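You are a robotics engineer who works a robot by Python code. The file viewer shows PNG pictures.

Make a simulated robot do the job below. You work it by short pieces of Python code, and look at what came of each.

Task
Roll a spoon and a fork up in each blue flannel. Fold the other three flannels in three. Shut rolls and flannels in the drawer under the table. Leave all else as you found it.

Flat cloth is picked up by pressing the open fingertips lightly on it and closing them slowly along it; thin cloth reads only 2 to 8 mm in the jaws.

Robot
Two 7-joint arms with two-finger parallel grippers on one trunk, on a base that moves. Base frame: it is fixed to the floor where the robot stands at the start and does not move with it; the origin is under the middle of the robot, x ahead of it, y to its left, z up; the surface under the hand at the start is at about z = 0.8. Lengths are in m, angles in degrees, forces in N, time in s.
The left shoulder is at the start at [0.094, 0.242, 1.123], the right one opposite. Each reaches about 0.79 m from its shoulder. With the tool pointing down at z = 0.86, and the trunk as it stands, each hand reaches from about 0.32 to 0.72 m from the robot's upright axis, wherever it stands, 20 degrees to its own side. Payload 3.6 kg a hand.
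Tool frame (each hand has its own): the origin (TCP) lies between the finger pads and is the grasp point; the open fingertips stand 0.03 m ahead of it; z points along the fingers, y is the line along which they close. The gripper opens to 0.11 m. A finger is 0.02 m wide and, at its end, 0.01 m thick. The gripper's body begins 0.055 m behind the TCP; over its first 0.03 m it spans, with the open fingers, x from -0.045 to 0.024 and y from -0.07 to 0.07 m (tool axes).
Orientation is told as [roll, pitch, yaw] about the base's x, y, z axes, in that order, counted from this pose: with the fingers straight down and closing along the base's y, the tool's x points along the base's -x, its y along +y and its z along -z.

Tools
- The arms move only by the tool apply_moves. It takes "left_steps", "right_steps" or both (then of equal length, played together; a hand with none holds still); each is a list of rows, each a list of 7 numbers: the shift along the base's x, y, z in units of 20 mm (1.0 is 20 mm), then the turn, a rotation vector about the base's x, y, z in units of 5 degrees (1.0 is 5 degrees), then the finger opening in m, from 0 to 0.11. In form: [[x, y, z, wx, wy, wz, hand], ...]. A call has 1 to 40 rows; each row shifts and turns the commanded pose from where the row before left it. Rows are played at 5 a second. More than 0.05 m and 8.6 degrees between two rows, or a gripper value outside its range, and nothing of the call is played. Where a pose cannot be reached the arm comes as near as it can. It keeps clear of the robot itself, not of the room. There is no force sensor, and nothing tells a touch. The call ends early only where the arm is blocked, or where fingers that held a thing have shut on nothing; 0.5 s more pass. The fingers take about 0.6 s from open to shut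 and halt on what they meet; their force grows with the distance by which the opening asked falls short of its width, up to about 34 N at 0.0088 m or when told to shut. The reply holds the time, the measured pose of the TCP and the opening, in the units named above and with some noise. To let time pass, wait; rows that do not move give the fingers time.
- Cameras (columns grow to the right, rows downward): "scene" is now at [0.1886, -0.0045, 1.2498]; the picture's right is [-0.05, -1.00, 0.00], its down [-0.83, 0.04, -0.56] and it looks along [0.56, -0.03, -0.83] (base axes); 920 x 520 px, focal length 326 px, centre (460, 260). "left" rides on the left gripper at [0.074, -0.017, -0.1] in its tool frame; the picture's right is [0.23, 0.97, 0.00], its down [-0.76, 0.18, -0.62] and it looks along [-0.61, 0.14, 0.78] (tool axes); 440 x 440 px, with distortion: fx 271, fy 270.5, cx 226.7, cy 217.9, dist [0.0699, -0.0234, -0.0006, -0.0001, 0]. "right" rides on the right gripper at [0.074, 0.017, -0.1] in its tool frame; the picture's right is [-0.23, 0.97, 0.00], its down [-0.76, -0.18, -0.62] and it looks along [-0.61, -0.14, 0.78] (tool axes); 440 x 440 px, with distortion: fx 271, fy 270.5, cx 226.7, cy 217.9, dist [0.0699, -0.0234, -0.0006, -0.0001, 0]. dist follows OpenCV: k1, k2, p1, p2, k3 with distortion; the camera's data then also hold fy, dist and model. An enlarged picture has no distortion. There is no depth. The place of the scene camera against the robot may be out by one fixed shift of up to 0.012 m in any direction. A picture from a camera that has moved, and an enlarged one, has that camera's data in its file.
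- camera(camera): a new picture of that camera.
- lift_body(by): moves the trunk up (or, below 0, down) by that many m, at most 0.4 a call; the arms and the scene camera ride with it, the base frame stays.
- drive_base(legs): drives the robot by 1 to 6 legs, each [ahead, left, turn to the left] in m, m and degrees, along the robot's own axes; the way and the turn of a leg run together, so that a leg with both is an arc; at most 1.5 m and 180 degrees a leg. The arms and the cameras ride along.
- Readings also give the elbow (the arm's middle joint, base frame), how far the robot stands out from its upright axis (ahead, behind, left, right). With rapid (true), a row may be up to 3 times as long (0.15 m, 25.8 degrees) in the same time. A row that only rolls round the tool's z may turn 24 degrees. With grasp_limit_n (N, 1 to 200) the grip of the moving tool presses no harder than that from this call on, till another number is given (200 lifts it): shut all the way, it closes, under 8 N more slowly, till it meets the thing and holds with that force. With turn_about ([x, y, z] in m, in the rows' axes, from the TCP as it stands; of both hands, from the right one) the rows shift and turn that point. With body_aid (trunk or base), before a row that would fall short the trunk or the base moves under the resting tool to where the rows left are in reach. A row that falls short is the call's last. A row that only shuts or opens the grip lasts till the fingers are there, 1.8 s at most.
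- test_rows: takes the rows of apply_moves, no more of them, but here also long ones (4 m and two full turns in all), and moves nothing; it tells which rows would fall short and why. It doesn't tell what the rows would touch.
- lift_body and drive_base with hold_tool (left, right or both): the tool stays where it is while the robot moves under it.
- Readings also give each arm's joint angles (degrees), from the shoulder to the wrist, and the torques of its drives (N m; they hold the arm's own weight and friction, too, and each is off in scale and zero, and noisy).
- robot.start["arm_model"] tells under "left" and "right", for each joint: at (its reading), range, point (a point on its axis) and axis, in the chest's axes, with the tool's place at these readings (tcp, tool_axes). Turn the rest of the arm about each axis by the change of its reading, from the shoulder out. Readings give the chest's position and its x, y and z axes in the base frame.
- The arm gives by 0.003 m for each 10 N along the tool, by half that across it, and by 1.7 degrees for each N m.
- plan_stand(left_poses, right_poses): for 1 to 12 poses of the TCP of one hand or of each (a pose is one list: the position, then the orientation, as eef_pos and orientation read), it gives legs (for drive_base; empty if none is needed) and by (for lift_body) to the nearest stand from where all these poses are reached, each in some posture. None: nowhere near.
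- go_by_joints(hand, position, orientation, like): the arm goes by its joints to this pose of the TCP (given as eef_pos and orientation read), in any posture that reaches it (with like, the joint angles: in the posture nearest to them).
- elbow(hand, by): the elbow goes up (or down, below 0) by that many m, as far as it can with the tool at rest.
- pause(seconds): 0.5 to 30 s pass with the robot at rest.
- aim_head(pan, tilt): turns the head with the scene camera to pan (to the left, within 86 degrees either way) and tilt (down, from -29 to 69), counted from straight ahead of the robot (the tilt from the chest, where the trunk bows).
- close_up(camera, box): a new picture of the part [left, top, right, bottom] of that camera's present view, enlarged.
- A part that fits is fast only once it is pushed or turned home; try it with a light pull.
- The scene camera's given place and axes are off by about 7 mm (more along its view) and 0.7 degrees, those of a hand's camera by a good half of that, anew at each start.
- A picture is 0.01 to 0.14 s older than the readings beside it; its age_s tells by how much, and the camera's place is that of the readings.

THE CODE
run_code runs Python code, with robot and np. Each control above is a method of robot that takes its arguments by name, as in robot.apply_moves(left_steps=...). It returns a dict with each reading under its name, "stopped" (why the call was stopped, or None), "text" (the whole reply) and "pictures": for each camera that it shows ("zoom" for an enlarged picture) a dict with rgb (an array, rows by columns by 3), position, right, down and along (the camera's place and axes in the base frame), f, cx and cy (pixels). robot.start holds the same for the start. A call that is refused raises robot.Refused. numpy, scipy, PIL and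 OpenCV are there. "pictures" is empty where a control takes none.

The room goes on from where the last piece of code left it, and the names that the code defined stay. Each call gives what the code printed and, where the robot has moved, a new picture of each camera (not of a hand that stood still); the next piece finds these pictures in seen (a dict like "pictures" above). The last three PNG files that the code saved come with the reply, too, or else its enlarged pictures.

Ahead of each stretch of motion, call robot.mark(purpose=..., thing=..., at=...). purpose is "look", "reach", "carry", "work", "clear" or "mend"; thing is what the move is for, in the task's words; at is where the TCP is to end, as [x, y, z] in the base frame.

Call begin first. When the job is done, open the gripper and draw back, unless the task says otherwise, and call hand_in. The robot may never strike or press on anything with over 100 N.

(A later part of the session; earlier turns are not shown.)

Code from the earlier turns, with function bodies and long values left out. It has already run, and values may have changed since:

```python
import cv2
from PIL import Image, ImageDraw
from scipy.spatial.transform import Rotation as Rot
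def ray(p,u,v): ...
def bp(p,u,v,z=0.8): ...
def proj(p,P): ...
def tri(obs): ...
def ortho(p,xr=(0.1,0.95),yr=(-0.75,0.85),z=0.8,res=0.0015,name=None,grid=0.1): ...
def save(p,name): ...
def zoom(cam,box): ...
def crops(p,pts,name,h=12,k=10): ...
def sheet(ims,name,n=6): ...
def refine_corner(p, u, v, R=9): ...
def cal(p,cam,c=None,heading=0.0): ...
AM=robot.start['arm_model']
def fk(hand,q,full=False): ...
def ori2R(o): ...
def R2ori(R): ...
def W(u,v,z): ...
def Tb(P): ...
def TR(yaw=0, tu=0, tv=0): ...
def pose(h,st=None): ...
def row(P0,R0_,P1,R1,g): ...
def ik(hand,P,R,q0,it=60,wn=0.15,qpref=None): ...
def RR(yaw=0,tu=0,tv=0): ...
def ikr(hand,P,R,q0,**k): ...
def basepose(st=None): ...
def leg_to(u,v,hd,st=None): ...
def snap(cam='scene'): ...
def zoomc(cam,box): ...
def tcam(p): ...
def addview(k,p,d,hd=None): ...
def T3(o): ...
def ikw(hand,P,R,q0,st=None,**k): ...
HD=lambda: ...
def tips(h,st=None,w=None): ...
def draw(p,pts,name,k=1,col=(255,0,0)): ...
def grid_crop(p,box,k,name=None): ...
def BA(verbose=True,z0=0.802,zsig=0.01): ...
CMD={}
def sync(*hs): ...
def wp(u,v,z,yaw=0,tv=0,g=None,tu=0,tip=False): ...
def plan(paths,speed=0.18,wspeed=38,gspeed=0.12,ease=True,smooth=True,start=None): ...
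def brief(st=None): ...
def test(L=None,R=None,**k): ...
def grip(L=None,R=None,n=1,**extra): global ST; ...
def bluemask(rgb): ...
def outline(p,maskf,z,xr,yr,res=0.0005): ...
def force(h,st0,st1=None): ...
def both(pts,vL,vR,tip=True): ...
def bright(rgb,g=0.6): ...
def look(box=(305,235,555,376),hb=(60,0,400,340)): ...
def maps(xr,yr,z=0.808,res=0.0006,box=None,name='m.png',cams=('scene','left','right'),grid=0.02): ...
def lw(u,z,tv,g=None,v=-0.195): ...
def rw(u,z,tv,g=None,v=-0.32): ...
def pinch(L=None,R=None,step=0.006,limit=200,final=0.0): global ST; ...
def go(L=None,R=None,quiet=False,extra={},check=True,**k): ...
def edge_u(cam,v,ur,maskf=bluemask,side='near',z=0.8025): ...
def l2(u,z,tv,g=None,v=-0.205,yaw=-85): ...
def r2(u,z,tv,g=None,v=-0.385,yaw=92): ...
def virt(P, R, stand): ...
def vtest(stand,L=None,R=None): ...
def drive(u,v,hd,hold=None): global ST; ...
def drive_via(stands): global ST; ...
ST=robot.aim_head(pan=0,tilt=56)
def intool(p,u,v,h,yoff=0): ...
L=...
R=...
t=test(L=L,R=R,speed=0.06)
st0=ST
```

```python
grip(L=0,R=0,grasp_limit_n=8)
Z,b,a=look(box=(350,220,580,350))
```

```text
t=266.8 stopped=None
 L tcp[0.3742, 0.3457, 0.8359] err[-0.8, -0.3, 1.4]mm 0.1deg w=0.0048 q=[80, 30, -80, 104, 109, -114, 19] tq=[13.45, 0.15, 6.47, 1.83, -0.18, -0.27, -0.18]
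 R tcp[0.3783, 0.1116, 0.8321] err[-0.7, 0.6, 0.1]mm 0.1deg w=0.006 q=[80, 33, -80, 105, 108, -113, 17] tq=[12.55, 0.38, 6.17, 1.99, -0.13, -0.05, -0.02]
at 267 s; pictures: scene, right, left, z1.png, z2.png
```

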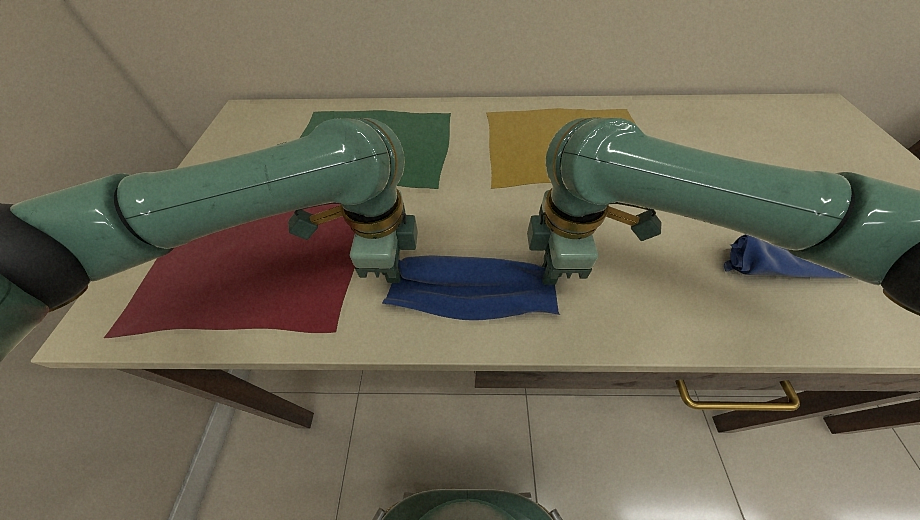

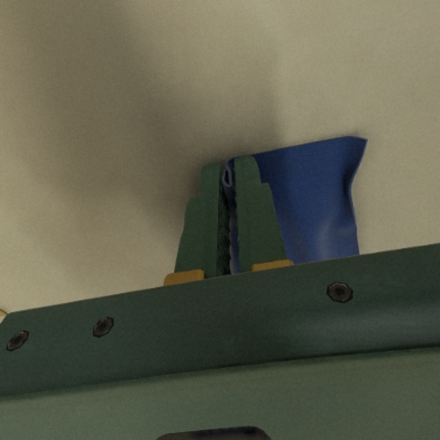

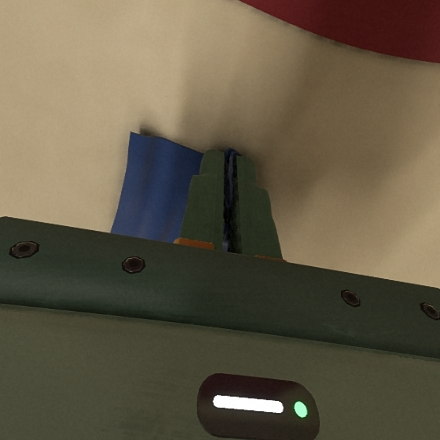

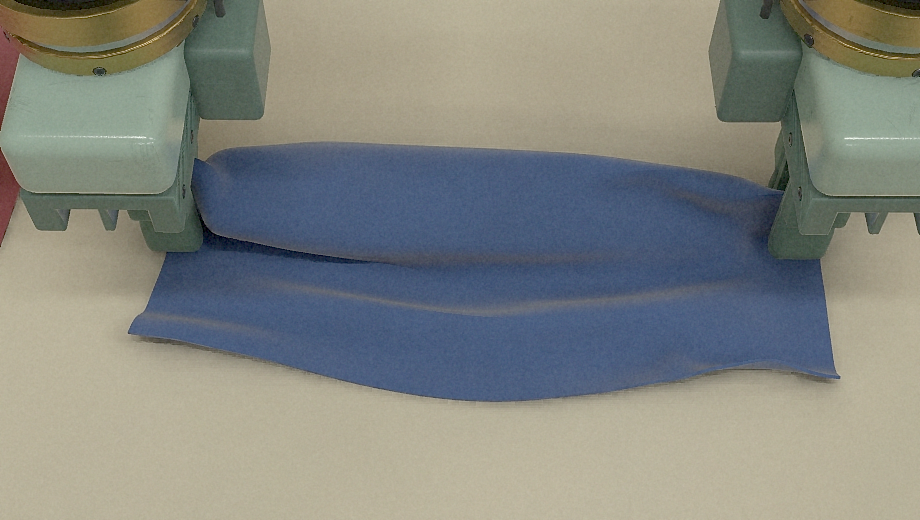

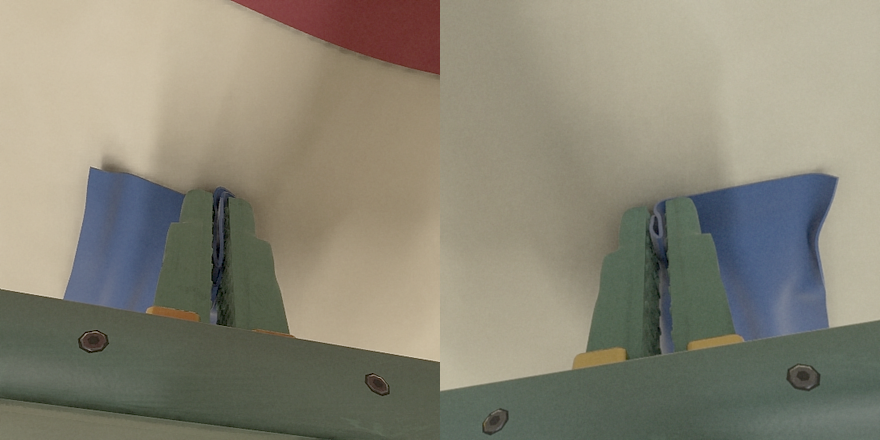

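```python
robot.mark(purpose='work',thing='blue flannel',at=W(0.385,0.229,0.925).tolist())
go(L=[wp(0.377,0.346,0.84,-90,0,tip=True),wp(0.385,0.346,0.892,-90,0,tip=True)],R=[wp(0.379,0.111,0.838,90,0,tip=True),wp(0.385,0.111,0.89,90,0,tip=True)],speed=0.08)
Z,b,a=look(box=(340,215,590,356))
```

```text
t=268.7 stopped=None
 L tcp[0.384, 0.3455, 0.9226] err[-1.0, -0.5, 0.6]mm 0.2deg w=0.0048 q=[93, 30, -81, 104, 124, -119, 23] tq=[14.81, 0.06, 7.4, 0.83, -0.06, -0.19, -0.19]
 R tcp[0.3841, 0.1112, 0.92] err[-0.9, 0.2, 0.0]mm 0.1deg w=0.006 q=[93, 34, -81, 106, 124, -119, 22] tq=[13.33, -0.12, 7.13, 0.9, -0.07, -0.08, 0.04]
at 269 s; pictures: scene, right, left, z1.png, z2.png
```

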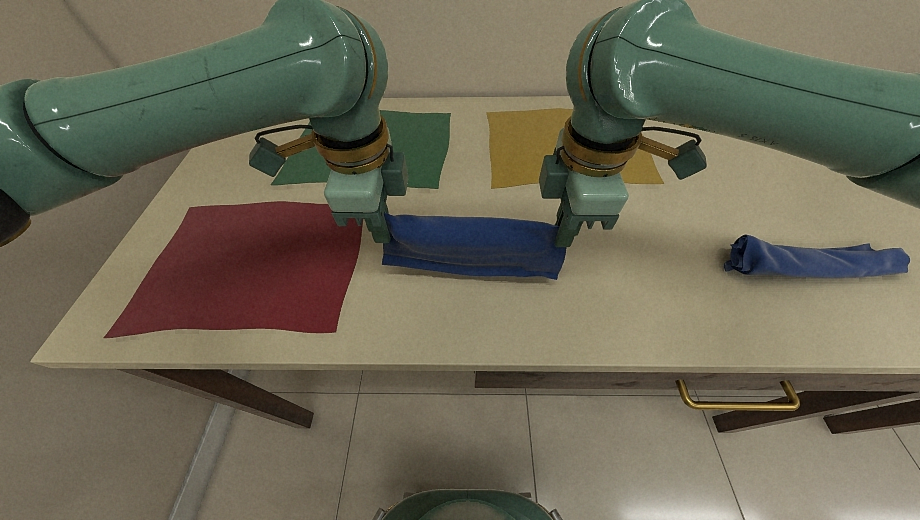

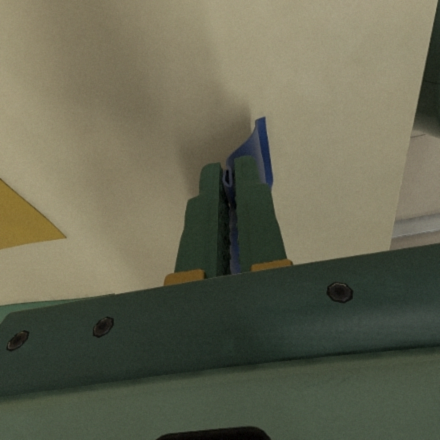

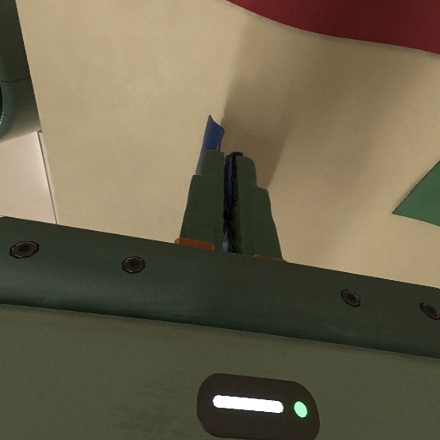

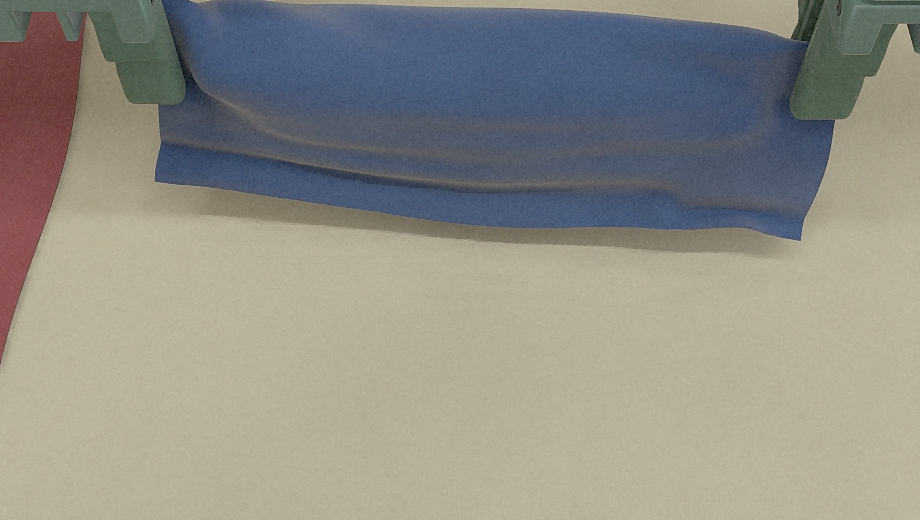

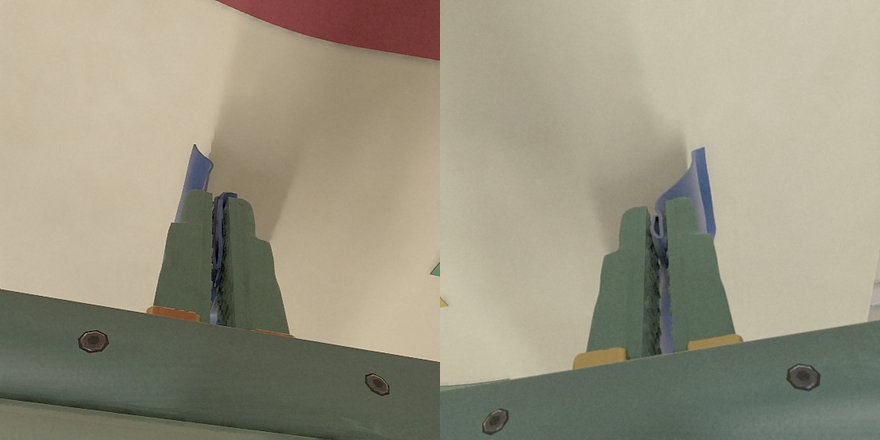

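```python
print(T3([(Z,156,182),(b,195,145)]));print(T3([(Z,800,240),(a,705-440,147)]))
```

```text
(array([0.37 , 0.356, 0.847]), [array([-0.3,  0.2]), array([0.1, 0.2])])
(array([0.358, 0.105, 0.828]), [array([-2.6, -2.4]), array([ 1.5, -2.4])])
at 269 s; pictures: none, as the robot has not moved
```

```python
robot.mark(purpose='work',thing='blue flannel',at=W(0.33,0.229,0.836).tolist())
path=[(0.394,0.868,-10),(0.366,0.85,-9),(0.338,0.833,1),(0.312,0.821,15),(0.299,0.815,25)]
L=[wp(u,0.346,z+0.001,-90,tv,tip=True) for u,z,tv in path];R=[wp(u,0.111,z,90,tv,tip=True) for u,z,tv in path]
go(L=L,R=R,speed=0.07,wspeed=30)
Z,b,a=look(box=(340,225,590,366))
```

```text
t=272.1 stopped=None
 L tcp[0.3116, 0.3454, 0.8436] err[-0.1, -0.6, 0.4]mm 0.3deg w=0.0046 q=[84, 29, -86, 99, 138, -119, 20] tq=[14.12, -0.48, 6.71, 1.9, 0.32, 0.06, -0.12]
 R tcp[0.3113, 0.1113, 0.8416] err[-0.4, 0.3, -0.6]mm 0.2deg w=0.006 q=[84, 33, -86, 101, 137, -118, 19] tq=[12.82, -0.19, 6.49, 1.55, 0.48, 0.02, -0.04]
at 272 s; pictures: scene, right, left, z1.png, z2.png
```

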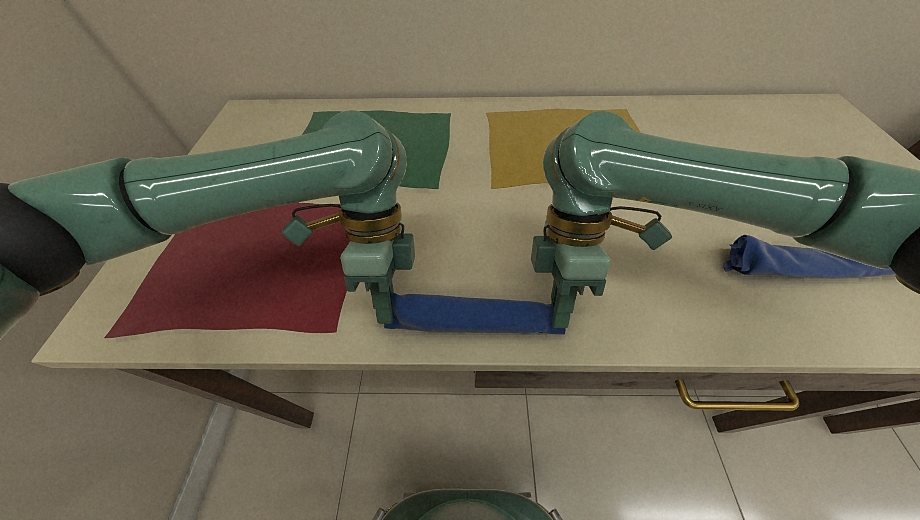

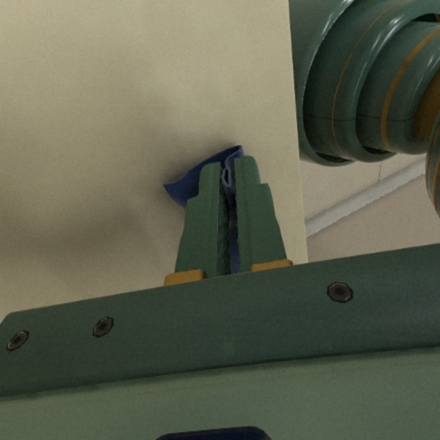

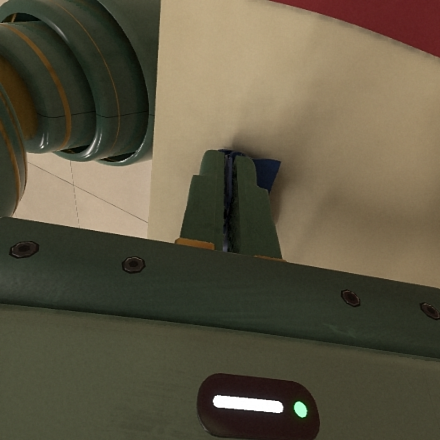

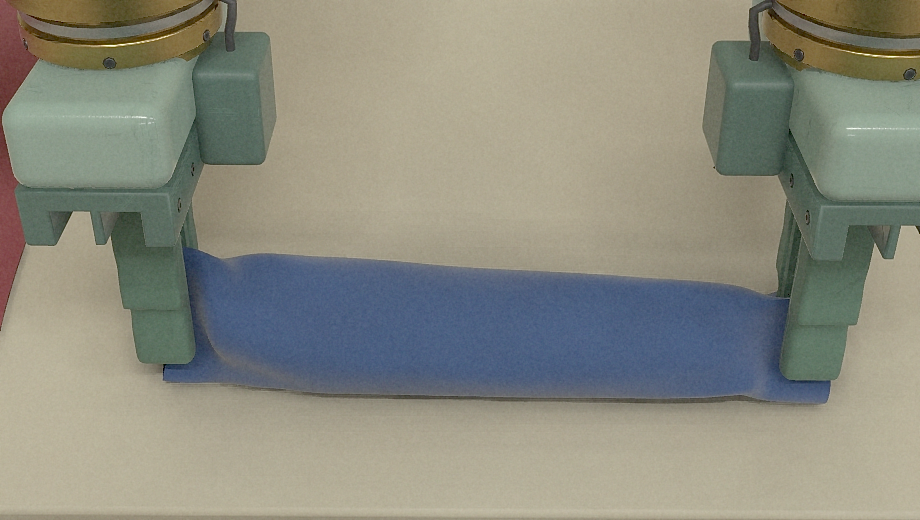

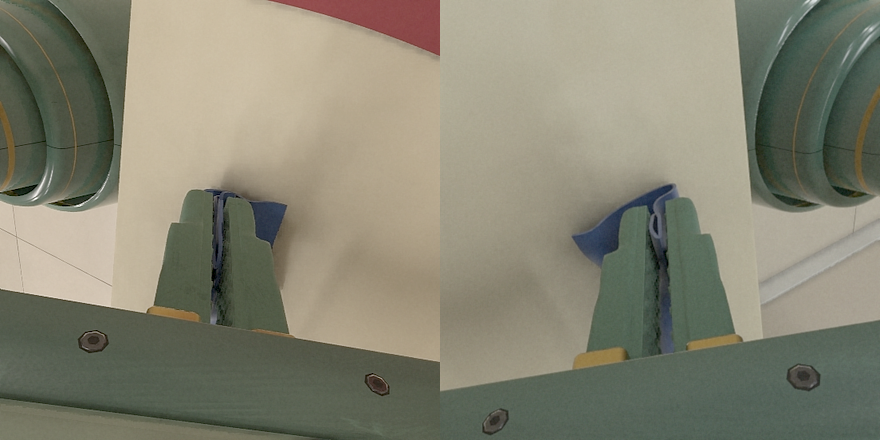

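```python
robot.mark(purpose='work',thing='blue flannel',at=W(0.327,0.229,0.836).tolist())
st0=ST
go(L=[wp(0.306,0.346,0.815,-90,43,tip=True)],R=[wp(0.307,0.111,0.8135,90,43,tip=True)],speed=0.05,wspeed=25,quiet=True)
print(force('left',st0),force('right',st0))
robot.mark(purpose='clear',thing='blue flannel',at=W(0.327,0.40,0.87).tolist())
grip(L=0.022,R=0.022,grasp_limit_n=200)
go(L=[wp(0.306,0.372,0.818,-90,41,0.022,tip=True),wp(0.312,0.39,0.85,-90,30,0.024,tip=True)],R=[wp(0.307,0.085,0.817,90,41,0.022,tip=True),wp(0.312,0.067,0.85,90,30,0.024,tip=True)],speed=[0.07,0.12])
Z,b,a=look(box=(340,240,590,381))
```

```text
[ 0.8 -0.8 -1.7] [ 0.2  0.5 -1.2]
t=274.0 stopped=None
 L tcp[0.3261, 0.3454, 0.8385] err[-0.4, -0.6, 1.6]mm 0.3deg w=0.0209 q=[86, 21, -92, 78, 160, -129, 14] tq=[14.73, -0.6, 5.24, 1.06, -0.01, -0.09, -0.09]
 R tcp[0.3274, 0.1116, 0.8371] err[-0.1, 0.6, 1.7]mm 0.2deg w=0.0209 q=[86, 25, -92, 79, 159, -129, 13] tq=[13.16, 0.14, 4.54, 0.74, -0.36, -0.12, 0.07]
t=275.7 stopped=None
 L tcp[0.3264, 0.3903, 0.877] err[-0.6, 0.3, 1.0]mm 0.2deg w=0.0246 q=[89, 34, -87, 96, 150, -126, 18] tq=[15.13, -0.67, 6.63, 0.89, 0.51, -0.05, -0.19]
 R tcp[0.3262, 0.0667, 0.8761] err[-0.8, -0.3, 0.1]mm 0.4deg w=0.0248 q=[89, 38, -87, 98, 150, -126, 17] tq=[13.17, 0.0, 6.42, 0.79, 0.5, 0.02, 0.03]
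at 276 s; pictures: scene, right, left, z1.png, z2.png
```

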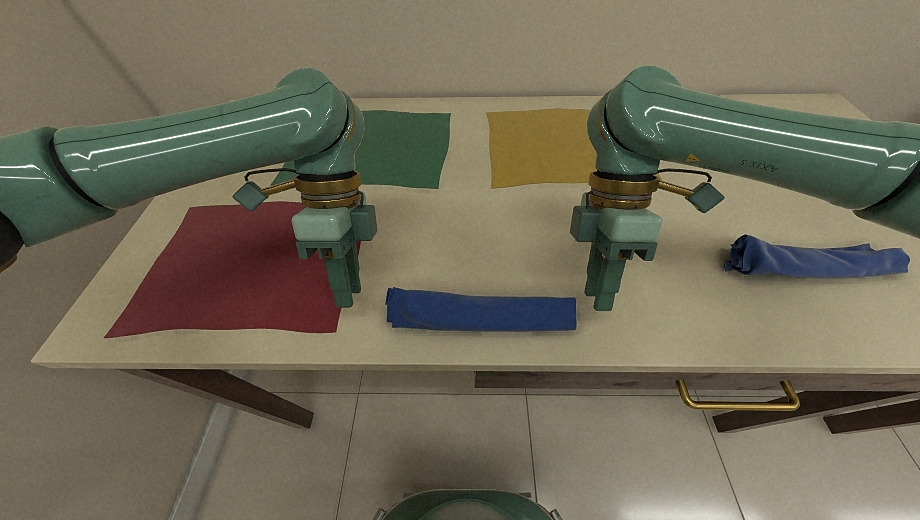

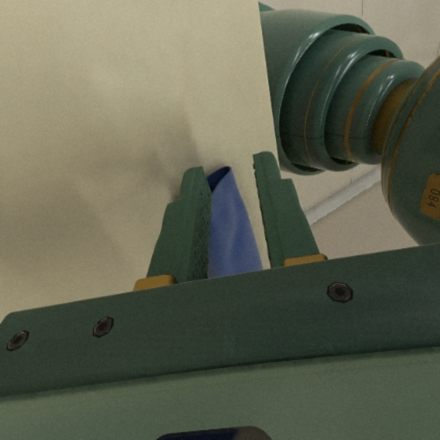

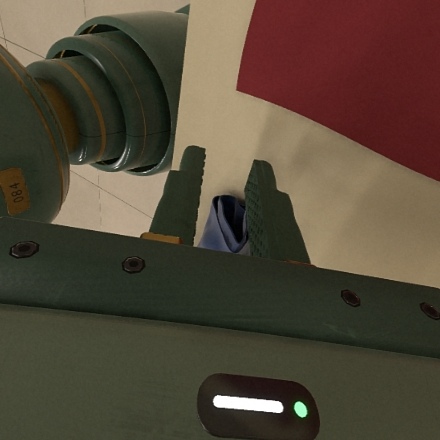

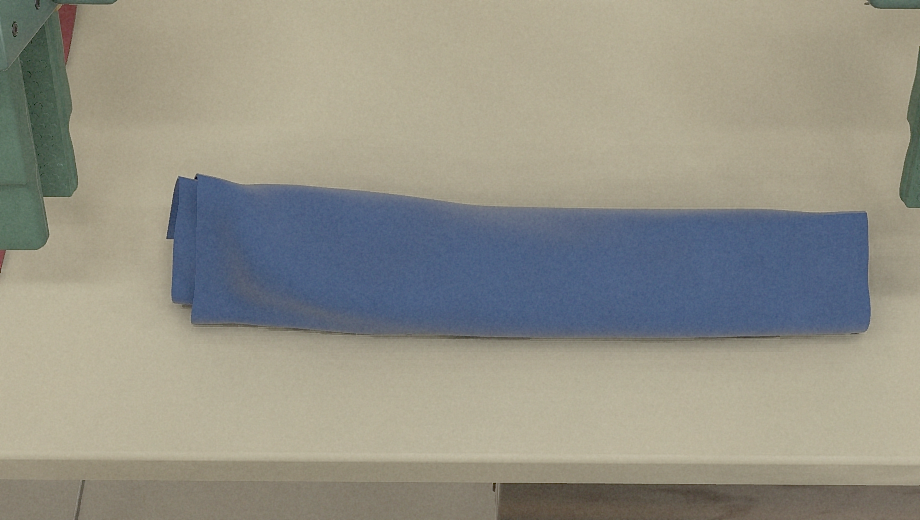

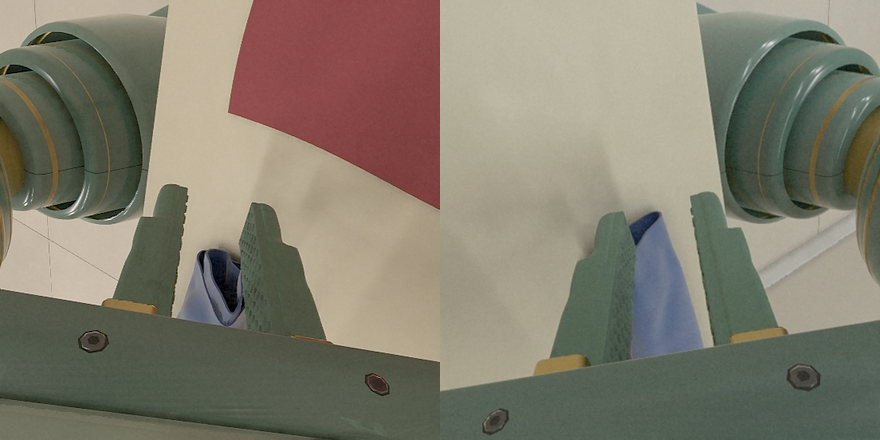

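```python
p=snap()
for uv in[(170,519),(200,519),(216,400),(232,405)]: print(uv,np.round(Tb(bp(p,*uv,0.0)),3),np.round(Tb(bp(p,*uv,0.08)),3))
Zw=zoomc('scene',(100,340,420,520));Image.fromarray(bright(Zw['rgb'])).save('z1.png')
print({k:v for k,v in ST.items() if k not in('pictures','text')})
print('elbows',np.round(Tb(ST['left_elbow']),3) if 'left_elbow' in ST else None)
maps((0.24,0.87),(-0.2,0.82),z=0.802,res=0.001,cams=('scene',),grid=0.05)
```

```text
(170, 519) [0.013 1.126 0.   ] [0.02  1.068 0.08 ]
(200, 519) [0.015 1.035 0.   ] [0.021 0.983 0.08 ]
(216, 400) [0.349 1.135 0.   ] [0.333 1.077 0.08 ]
(232, 405) [0.333 1.07  0.   ] [0.318 1.016 0.08 ]
{'stopped': None, 't': 275.7, 'left_eef_pos': [0.256, 0.4397, 0.877], 'left_orientation': [-29.8, 0.0, -80.4], 'left_grip_width': 0.0246, 'left_joint angles': [89.3, 33.9, -87.0, 96.1, 149.9, -125.9, 18.0], 'left_joint torques': [15.13, -0.67, 6.63, 0.89, 0.51, -0.05, -0.19], 'left_elbow': [0.1491, 0.6639, 1.0629], 'right_eef_pos': [0.3103, 0.1207, 0.8761], 'right_orientation': [29.9, -0.2, 99.4], 'right_grip_width': 0.0248, 'right_joint angles': [89.0, 37.6, -87.0, 97.8, 149.7, -125.5, 16.8], 'right_joint torques': [13.17, 0.0, 6.42, 0.79, 0.5, 0.02, 0.03], 'right_elbow': [0.28, -0.1257, 1.064], "left joints allow a turn about the tool's z of": [220.0, -190.0], "right joints allow a turn about the tool's z of": [190.0, -210.0], 'trunk travel left (down, up)': [-0.24, 0.523], 'robot x, y, heading': [-0.139, 0.2182, 10.4], 'stands out': [0.58, 0.32, 0.46, 0.48], 'chest position': [-0.0654, 0.2284, 1.126], 'chest axes': [[0.9628, 0.1724, -0.2079], [-0.1763, 0.9843, -0.0001], [0.2047, 0.0367, 0.9781]], 'head pan, tilt': [0.1, 56.0]}
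elbows [0.259 0.629 1.063]
at 276 s; pictures: z1.png, m.png
```

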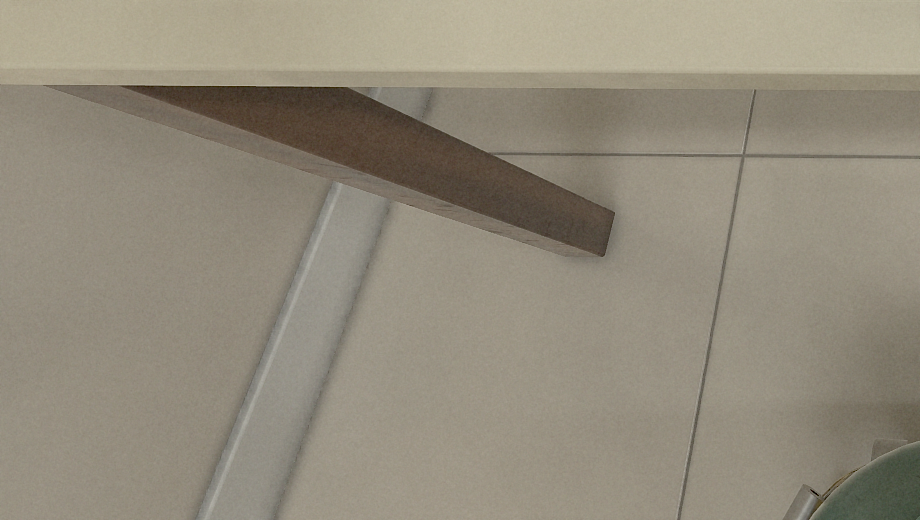

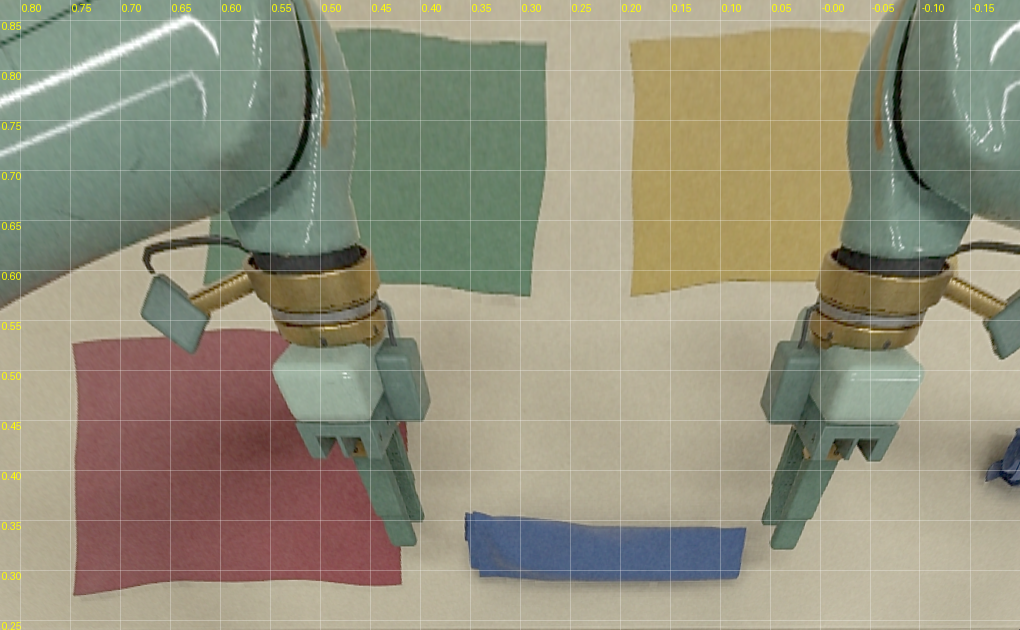

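```python
print(AM['left']['range'],AM['right']['range'])
def foldpath(v0,sgn,travel,zend=0.815,tilt=22,h=0.062):
    # v0: tips' v after the pinch; sgn=+1 carries to the left; returns (v,z,tu)
    fr=[(0.05,0.38,0.05),(0.25,0.85,0.3),(0.5,1.0,0.55),(0.78,0.75,0.8)]
    return [(v0+sgn*travel*f,0.802+h*k,-sgn*tilt*t) for f,k,t in fr]+[(v0+sgn*travel,zend,-sgn*tilt)]
def tand(pts,un,uf,near='left',g=None):
    yn,yf=(0,180)
    N=[wp(un,v,z,yn,0,g,tu,tip=True) for v,z,tu in pts];F=[wp(uf,v,z,yf,0,g,tu,tip=True) for v,z,tu in pts]
    return (N,F) if near=='left' else (F,N)
def vt(stand,L,R,pre=None):
    # test from a virtual stand; first a via pose that turns the hands
    u0,v0,h0=basepose();a={}
    for h,p in(('left',L),('right',R)):
        P0,R0_,g=CMD[h];rows=[]
        q=[virt(P,Rm,stand) for P,Rm,gg in p]
        Pm=q[0][0]+[0,0,0.06];q=[(Pm,q[0][1])]+q
        for P,Rm in q:
            rows.append([float(t) for t in row(P0,R0_,P,Rm,0.026)]);P0,R0_=P,Rm
        a[h+'_steps']=rows
    t=robot.test_rows(**a)['text'];print(stand,t[:420]);return t
f1=[(0.428,0.8,1),(0.439,0.8,1)]+foldpath(0.439,1,0.17)+[(0.64,0.812,-15)]
f2=[(0.734,0.8,-1),(0.723,0.8,-1)]+foldpath(0.723,-1,0.172)+[(0.52,0.812,15)]
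for st in[(-0.04,0.33,30),(-0.04,0.40,25),(-0.04,0.44,25),(-0.05,0.48,15),(-0.02,0.42,30)]:
    print('f1',end=' ');vt(st,*tand(f1,0.325,0.495));print('f2',end=' ');vt(st,*tand(f2,0.325,0.495))
```

```text
[[-66.0, 170.0], [-23.0, 147.0], [-147.0, 147.0], [2.0, 144.0], [-164.0, 164.0], [-164.0, 164.0], [-172.0, 172.0]] [[-66.0, 170.0], [-23.0, 147.0], [-147.0, 147.0], [2.0, 144.0], [-164.0, 164.0], [-164.0, 164.0], [-172.0, 172.0]]
f1 (-0.04, 0.33, 30) right hand would fall short: row 8, 9 (row 8: joint 2 at its end (1 is at the shoulder); short by 0.03 m and 2.0 degrees; the last pose is in reach with the trunk moved by -0.2 m; with body_aid the robot looks for a place from which the rows are in reach)
f2 (-0.04, 0.33, 30) right hand would fall short: row 1, 2, 3, 4 (row 1: joint 2 at its end (1 is at the shoulder); short by 0.093 m and 17.0 degrees; another posture of the arm reaches the last pose; with body_aid the robot looks for a place from which the rows are in reach)
f1 (-0.04, 0.4, 25) every row is in reach
f2 (-0.04, 0.4, 25) right hand would fall short: row 1, 2, 3, 4 (row 1: joint 2 at its end (1 is at the shoulder); short by 0.04 m and 9.0 degrees; another posture of the arm reaches the last pose; with body_aid the robot looks for a place from which the rows are in reach)
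f1 (-0.04, 0.44, 25) every row is in reach
f2 (-0.04, 0.44, 25) every row is in reach
f1 (-0.05, 0.48, 15) every row is in reach
f2 (-0.05, 0.48, 15) right hand would fall short: row 1, 2, 3 (row 1: joint 2 at its end (1 is at the shoulder); short by 0.023 m and 5.0 degrees; another posture of the arm reaches the last pose; with body_aid the robot looks for a place from which the rows are in reach)
f1 (-0.02, 0.42, 30) every row is in reach
f2 (-0.02, 0.42, 30) every row is in reach
at 276 s; pictures: scene
```

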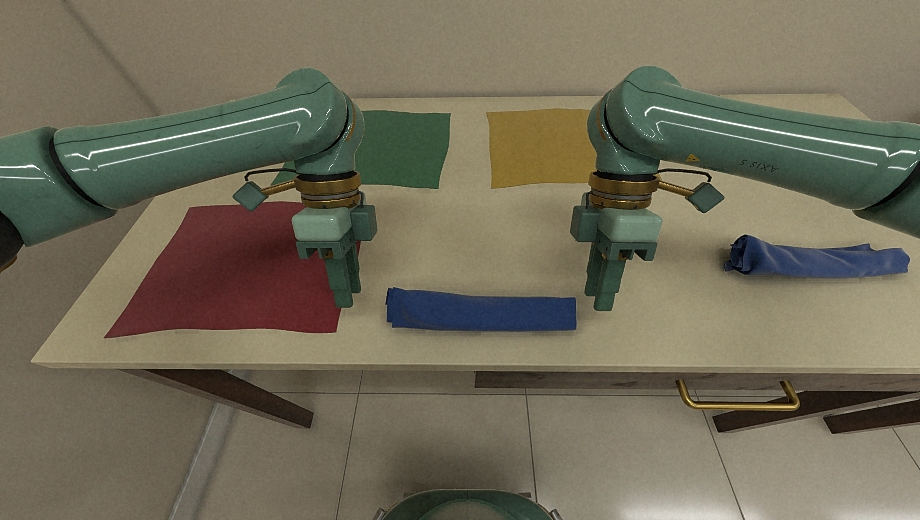

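```python
def segd(a,b,c,d):
    t=np.linspace(0,1,15)[:,None];A=a+(b-a)*t;B=c+(d-c)*t
    return np.linalg.norm(A[:,None]-B[None],axis=2).min()
def unvirt(X,stand):
    u0,v0,h0=basepose();Q=Rot.from_euler('z',stand[2]-h0,degrees=True).as_matrix()
    return (X-np.array([u0,v0,0]))@Q.T+np.array([stand[0],stand[1],0])
def armcheck(stand,L,R,verbose=True):
    q={h:np.array(ST[h+'_joint angles']) for h in('left','right')};out=[]
    for l,r in zip(L,R):
        pts={}
        for h,p in(('left',l),('right',r)):
            P,Rm=virt(p[0],p[1],stand)
            qq,e,a,X=ikw(h,P,Rm,q[h]);q[h]=qq;pts[h]=np.vstack([unvirt(X,stand),Tb(p[0])])
        l_,r_=pts['left'],pts['right']
        segs=lambda X:[(X[1],X[3]),(X[3],X[5]),(X[5],X[7])]
        D=[[segd(*s,*t) for t in segs(r_)] for s in segs(l_)]
        if verbose: print('elbL',np.round(l_[3],2),'elbR',np.round(r_[3],2),'d',np.round(np.min(D),3),np.unravel_index(np.argmin(D),(3,3)),np.round(q['left']).astype(int),np.round(q['right']).astype(int))
        out.append((l_,r_))
    return out
for st in[(-0.04,0.44,25),(-0.02,0.42,30)]:
    print(st);o=armcheck(st,*tand([f1[0],f1[4],f1[-2],f2[0],f2[4],f2[-2]],0.325,0.495))
```

```text
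(-0.04, 0.44, 25)
elbL [0.25 0.7  1.04] elbR [0.41 0.15 1.  ] d 0.163 (np.int64(1), np.int64(1)) [  86  -17  -96   86  109 -108  114] [  67   47  -64  108  107 -117  -62]
elbL [0.22 0.84 1.06] elbR [0.46 0.28 1.1 ] d 0.169 (np.int64(1), np.int64(1)) [  89    8  -86  107  114 -101  105] [  99   25  -93   89  128 -120  -50]
elbL [0.14 0.91 1.  ] elbR [0.41 0.42 1.07] d 0.163 (np.int64(2), np.int64(1)) [ 76  27 -79 110 108 -93  82] [  93   -2  -97   51  127 -126  -57]
elbL [0.12 0.94 1.04] elbR [0.34 0.5  1.07] d 0.143 (np.int64(1), np.int64(1)) [  85   34  -88  109  108 -105   84] [  90  -21  -82   16  105 -100  -87]
elbL [0.22 0.85 1.13] elbR [0.45 0.31 1.06] d 0.168 (np.int64(1), np.int64(1)) [ 105   11 -101  109  122 -111  109] [  88   20  -78   84  108 -101  -62]
elbL [0.25 0.74 1.1 ] elbR [0.43 0.19 1.01] d 0.166 (np.int64(1), np.int64(1)) [  99  -12 -106   93  123 -118  122] [ 74  41 -72 103  97 -85 -73]
(-0.02, 0.42, 30)
elbL [0.24 0.7  1.03] elbR [0.45 0.14 1.01] d 0.168 (np.int64(1), np.int64(1)) [  84  -18  -96   89  109 -110  114] [  65   53  -64  115  107 -115  -55]
elbL [0.2  0.83 1.05] elbR [0.49 0.28 1.11] d 0.17 (np.int64(1), np.int64(1)) [  89    7  -86  108  114 -103  103] [  99   30  -94   96  129 -120  -44]
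elbL [0.12 0.9  1.  ] elbR [0.45 0.41 1.08] d 0.168 (np.int64(1), np.int64(1)) [ 76  25 -79 109 110 -95  79] [  95    4  -99   61  131 -125  -49]
elbL [0.11 0.93 1.04] elbR [0.4  0.47 1.05] d 0.161 (np.int64(1), np.int64(1)) [  84   32  -88  108  108 -106   80] [  88   -8  -83   39  107 -104  -70]
elbL [0.2  0.85 1.13] elbR [0.49 0.3  1.06] d 0.17 (np.int64(1), np.int64(1)) [ 105    9 -101  110  121 -111  107] [  88   25  -79   91  108 -100  -55]
elbL [0.25 0.74 1.1 ] elbR [0.47 0.18 1.02] d 0.169 (np.int64(1), np.int64(1)) [  99  -13 -106   96  122 -119  121] [ 73  46 -73 110  94 -83 -66]
at 276 s; pictures: none, as the robot has not moved
```

```python
S=(-0.02,0.41,30)
vt(S,*tand(f1,0.325,0.495));vt(S,*tand(f2,0.325,0.495))
def vw(w,stand):
    P,Rm=virt(w[0],w[1],stand);return (P,Rm,w[2])
Lw=vw(wp(0.327,0.435,0.875,0,0,0.026,tip=True),S);Rw=vw(wp(0.497,0.43,0.875,180,0,0.026,tip=True),S)
print(np.round(Tb(Lw[0]),3),np.round(Tb(Rw[0]),3))
Lp=[wp(0.28,0.28,0.885,-65,12,0.026,tip=True),Lw];Rp=[wp(0.335,0.02,0.88,118,12,0.026,tip=True),Rw]
test(L=Lp,R=Rp)
```

```text
(-0.02, 0.41, 30) every row is in reach
(-0.02, 0.41, 30) every row is in reach
[0.215 0.09  0.905] [0.36  0.003 0.905]
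12 rows: every row is in reach
at 276 s; pictures: scene
```

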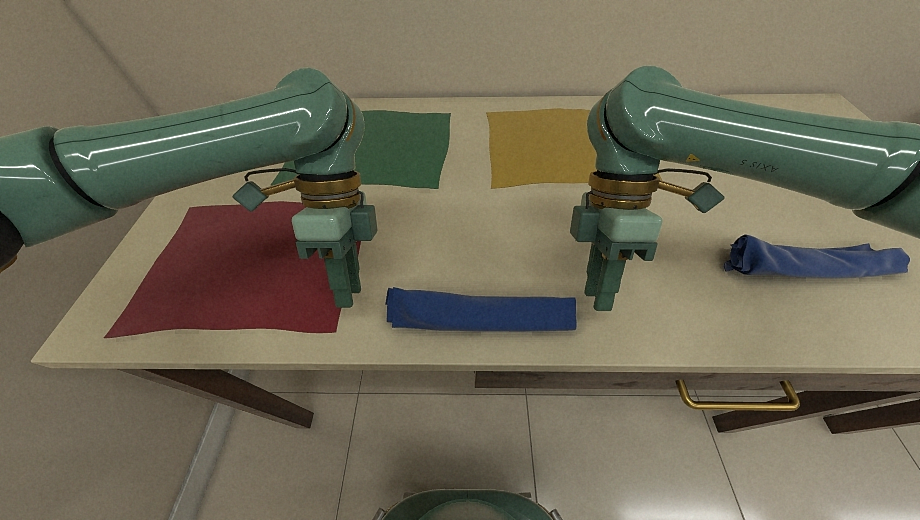

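```python
robot.mark(purpose='reach',thing='red flannel',at=W(0.327,0.43,0.83).tolist())
go(L=Lp,R=Rp,speed=0.2,quiet=True)
drive(*S)
brief();print(ST['stands out'],np.round(Tb(ST['left_elbow']),3))
```

```text
stopped None base [-0.018  0.405 29.7  ]
t=280.7 stopped=None
 L tcp[0.3269, 0.4313, 0.9053] err[0.0, 0.0, 0.0]mm 0.0deg w=0.0246 q=[107, -16, -99, 96, 123, -95, 109] tq=[11.87, 0.15, 6.89, -0.85, 0.01, -0.13, -0.12]
 R tcp[0.4971, 0.4268, 0.9048] err[0.0, 0.0, 0.0]mm 0.0deg w=0.0248 q=[73, 50, -59, 116, 125, -132, -42] tq=[10.93, 2.5, 6.6, 1.88, -0.13, 0.05, -0.04]
[0.54, 0.3, 0.31, 0.54] [0.252 0.707 1.147]
at 281 s; pictures: scene, right, left
```

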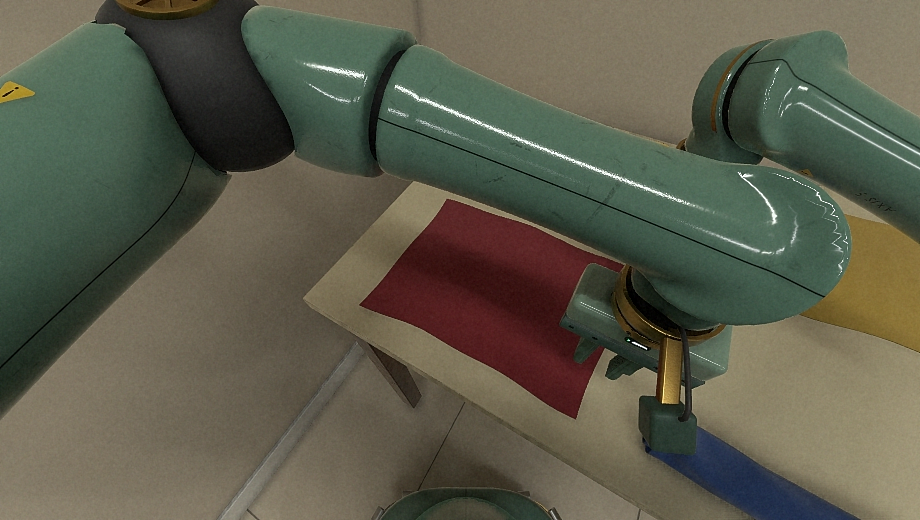

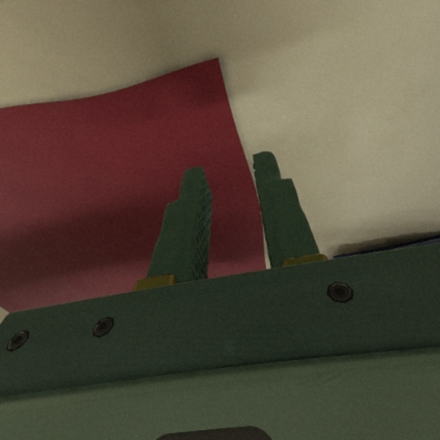

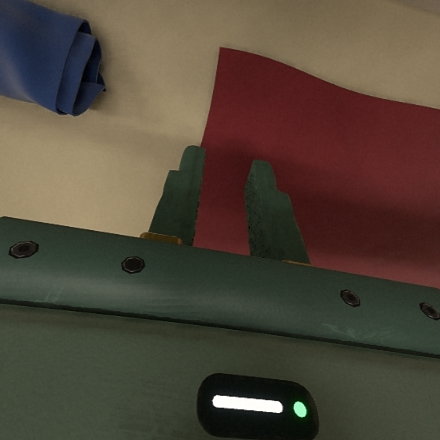

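```python
def redmask(rgb):
    a=rgb.astype(np.float32);return (a[...,0]>a[...,1]*1.7+2)&(a[...,0]>a[...,2]*1.45)
def edge_v(cam,us,vr,maskf,side='right',z=0.8025,p=None):
    p=p or snap(cam);u0,u1=min(us)-0.003,max(us)+0.003;res=0.0003
    m,fu,fv=outline(p,maskf,z,(u0,u1),vr,res=res);m=cv2.morphologyEx(m.astype(np.uint8),cv2.MORPH_OPEN,np.ones((3,3)))>0
    out=[]
    for u in us:
        i=int(round((u1-u)/res));idx=np.where(m[i])[0]
        out.append(round(float(fv(idx.max() if side=='right' else idx.min())),4) if len(idx) else None)
    return out
pl=snap('left');pr=snap('right');ps=snap()
print('L right edge',edge_v('left',[0.295,0.31,0.325,0.34],(0.39,0.46),redmask,p=pl),'corner',np.round(Tb(bp(pl,220,47,0.8025)),4))
print('R right edge',edge_v('right',[0.48,0.495,0.51,0.525],(0.39,0.46),redmask,p=pr),'corner',np.round(Tb(bp(pr,218,58,0.8025)),4))
print('scene corners',[np.round(Tb(bp(ps,*uv,0.8025)),4)[:2] for uv in((576,418),(360,305),(447,199))])
print('left edge',edge_v('scene',[0.29,0.325,0.37,0.41,0.45,0.495,0.52],(0.70,0.78),redmask,side='left',p=zoomc('scene',(330,180,570,320))))
```

```text
L right edge [0.4177, 0.4183, 0.4177, 0.4171] corner [0.282 0.417 0.802]
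R right edge [0.4207, 0.4222, 0.4231, 0.4237] corner [0.54  0.423 0.802]
scene corners [array([0.291, 0.426]), array([0.279, 0.751]), array([0.528, 0.752])]
left edge [0.7512, 0.7491, 0.7503, 0.7506, 0.7485, 0.7491, 0.7518]
at 281 s; pictures: 634_zoom.png
```

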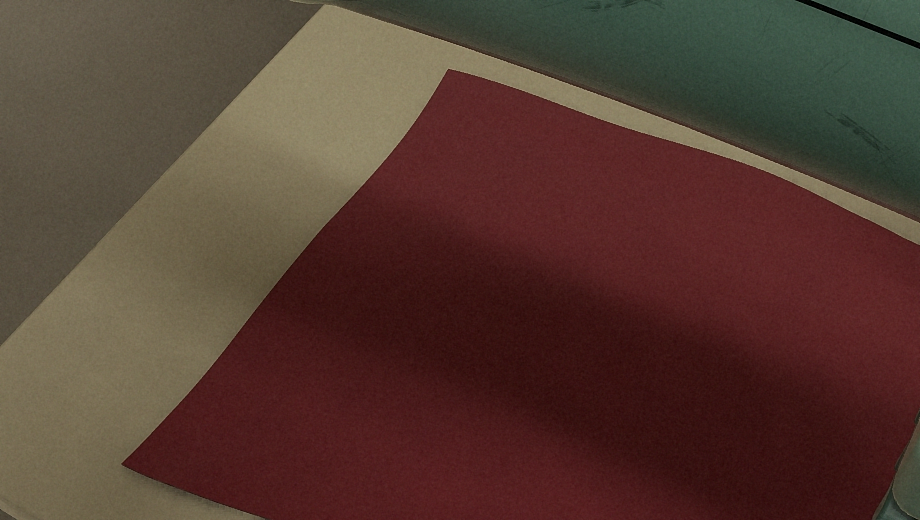

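```python
def hw_(u,v,z,yaw,tu=0,g=None): return wp(u,v,z,yaw,0,g,tu,tip=True)
go(L=[hw_(0.323,0.4285,0.82,0,1,0.026)],R=[hw_(0.499,0.433,0.82,180,1,0.026)],speed=0.12,quiet=True)
eL=edge_v('left',[0.305,0.315,0.325],(0.39,0.46),redmask);eR=edge_v('right',[0.497,0.507,0.517],(0.39,0.46),redmask);print(eL,eR,ST['left_grip_width'],ST['right_grip_width'])
brief()
Z,b,a=look(box=(440,200,760,440))
```

```text
[0.4183, 0.4183, 0.418] [0.4219, 0.4225, 0.4228] 0.0246 0.0248
t=282.6 stopped=None
 L tcp[0.3231, 0.4283, 0.8499] err[0.1, 0.3, -0.1]mm 0.1deg w=0.0246 q=[102, -18, -105, 93, 116, -91, 109] tq=[11.51, -0.33, 6.98, 0.08, 0.02, -0.11, -0.17]
 R tcp[0.4994, 0.4326, 0.8507] err[0.4, 0.2, 0.7]mm 0.1deg w=0.0248 q=[63, 48, -56, 114, 112, -127, -49] tq=[11.46, 3.25, 5.67, 2.89, 0.02, -0.03, 0.04]
at 283 s; pictures: scene, right, left, z1.png, z2.png
```

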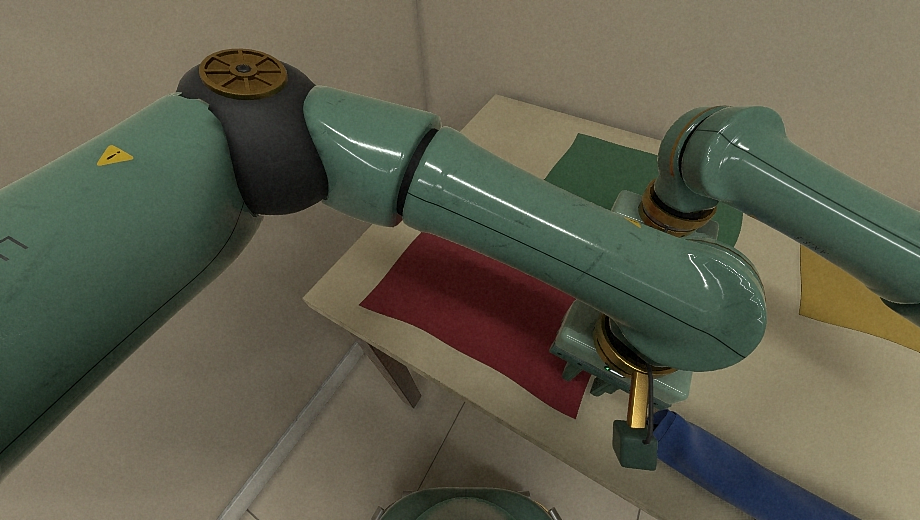

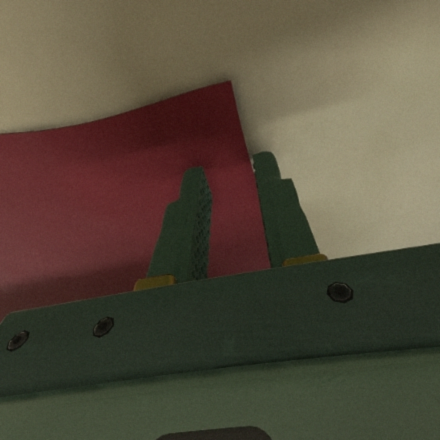

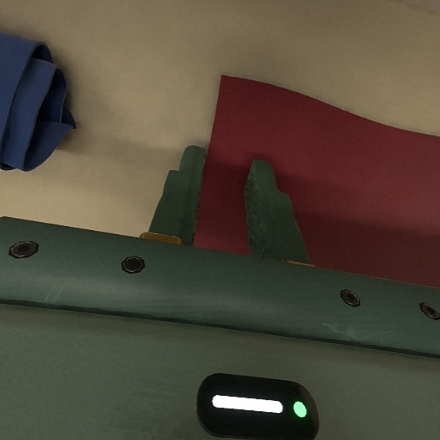

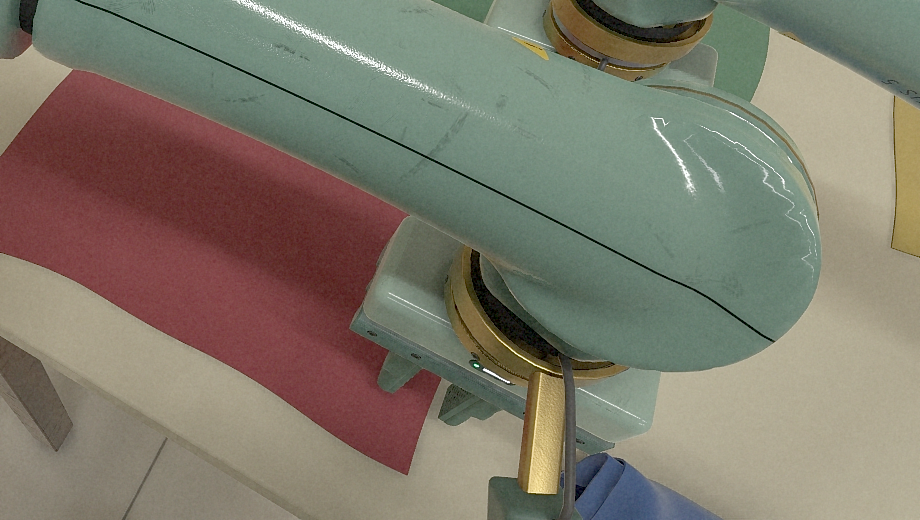

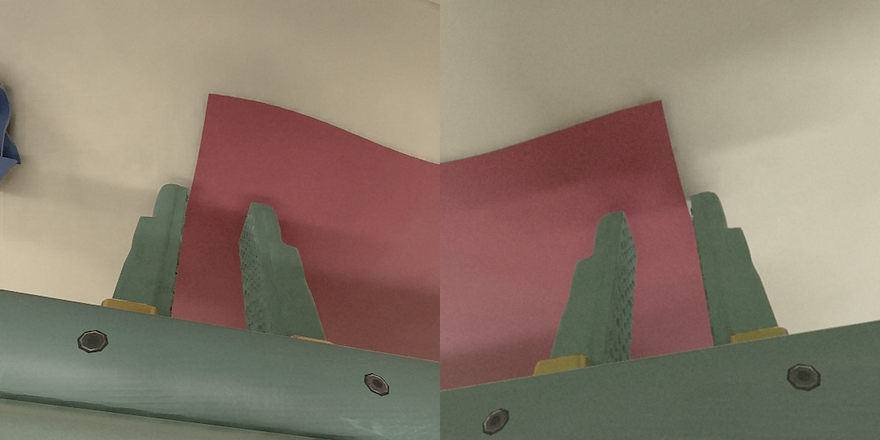

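```python
st0=ST
go(L=[hw_(0.323,0.4283,0.799,0,1.5,0.026)],R=[hw_(0.499,0.4323,0.799,180,1.5,0.026)],speed=0.05,quiet=True)
print(force('left',st0),force('right',st0))
pinch(L=(0,0.0105,0),R=(0,0.0105,0))
Z,b,a=look(box=(340,180,760,440),hb=(120,40,340,260))
```

```text
[ 0.9 -1.3  6.8] [0.2 0.4 4. ]
t=285.0 stopped=None
 L tcp[0.3229, 0.4368, 0.8318] err[-0.1, -1.2, 2.8]mm 0.5deg w=0.0023 q=[100, -17, -107, 94, 112, -90, 108] tq=[9.48, -0.78, 3.37, 0.62, 0.39, -0.22, -0.14]
 R tcp[0.4993, 0.4419, 0.8312] err[0.3, -0.1, 2.2]mm 0.2deg w=0.0025 q=[60, 45, -56, 112, 108, -124, -52] tq=[10.33, 2.49, 4.73, 1.83, -0.42, -0.18, 0.05]
at 285 s; pictures: scene, right, left, z1.png, z2.png
```

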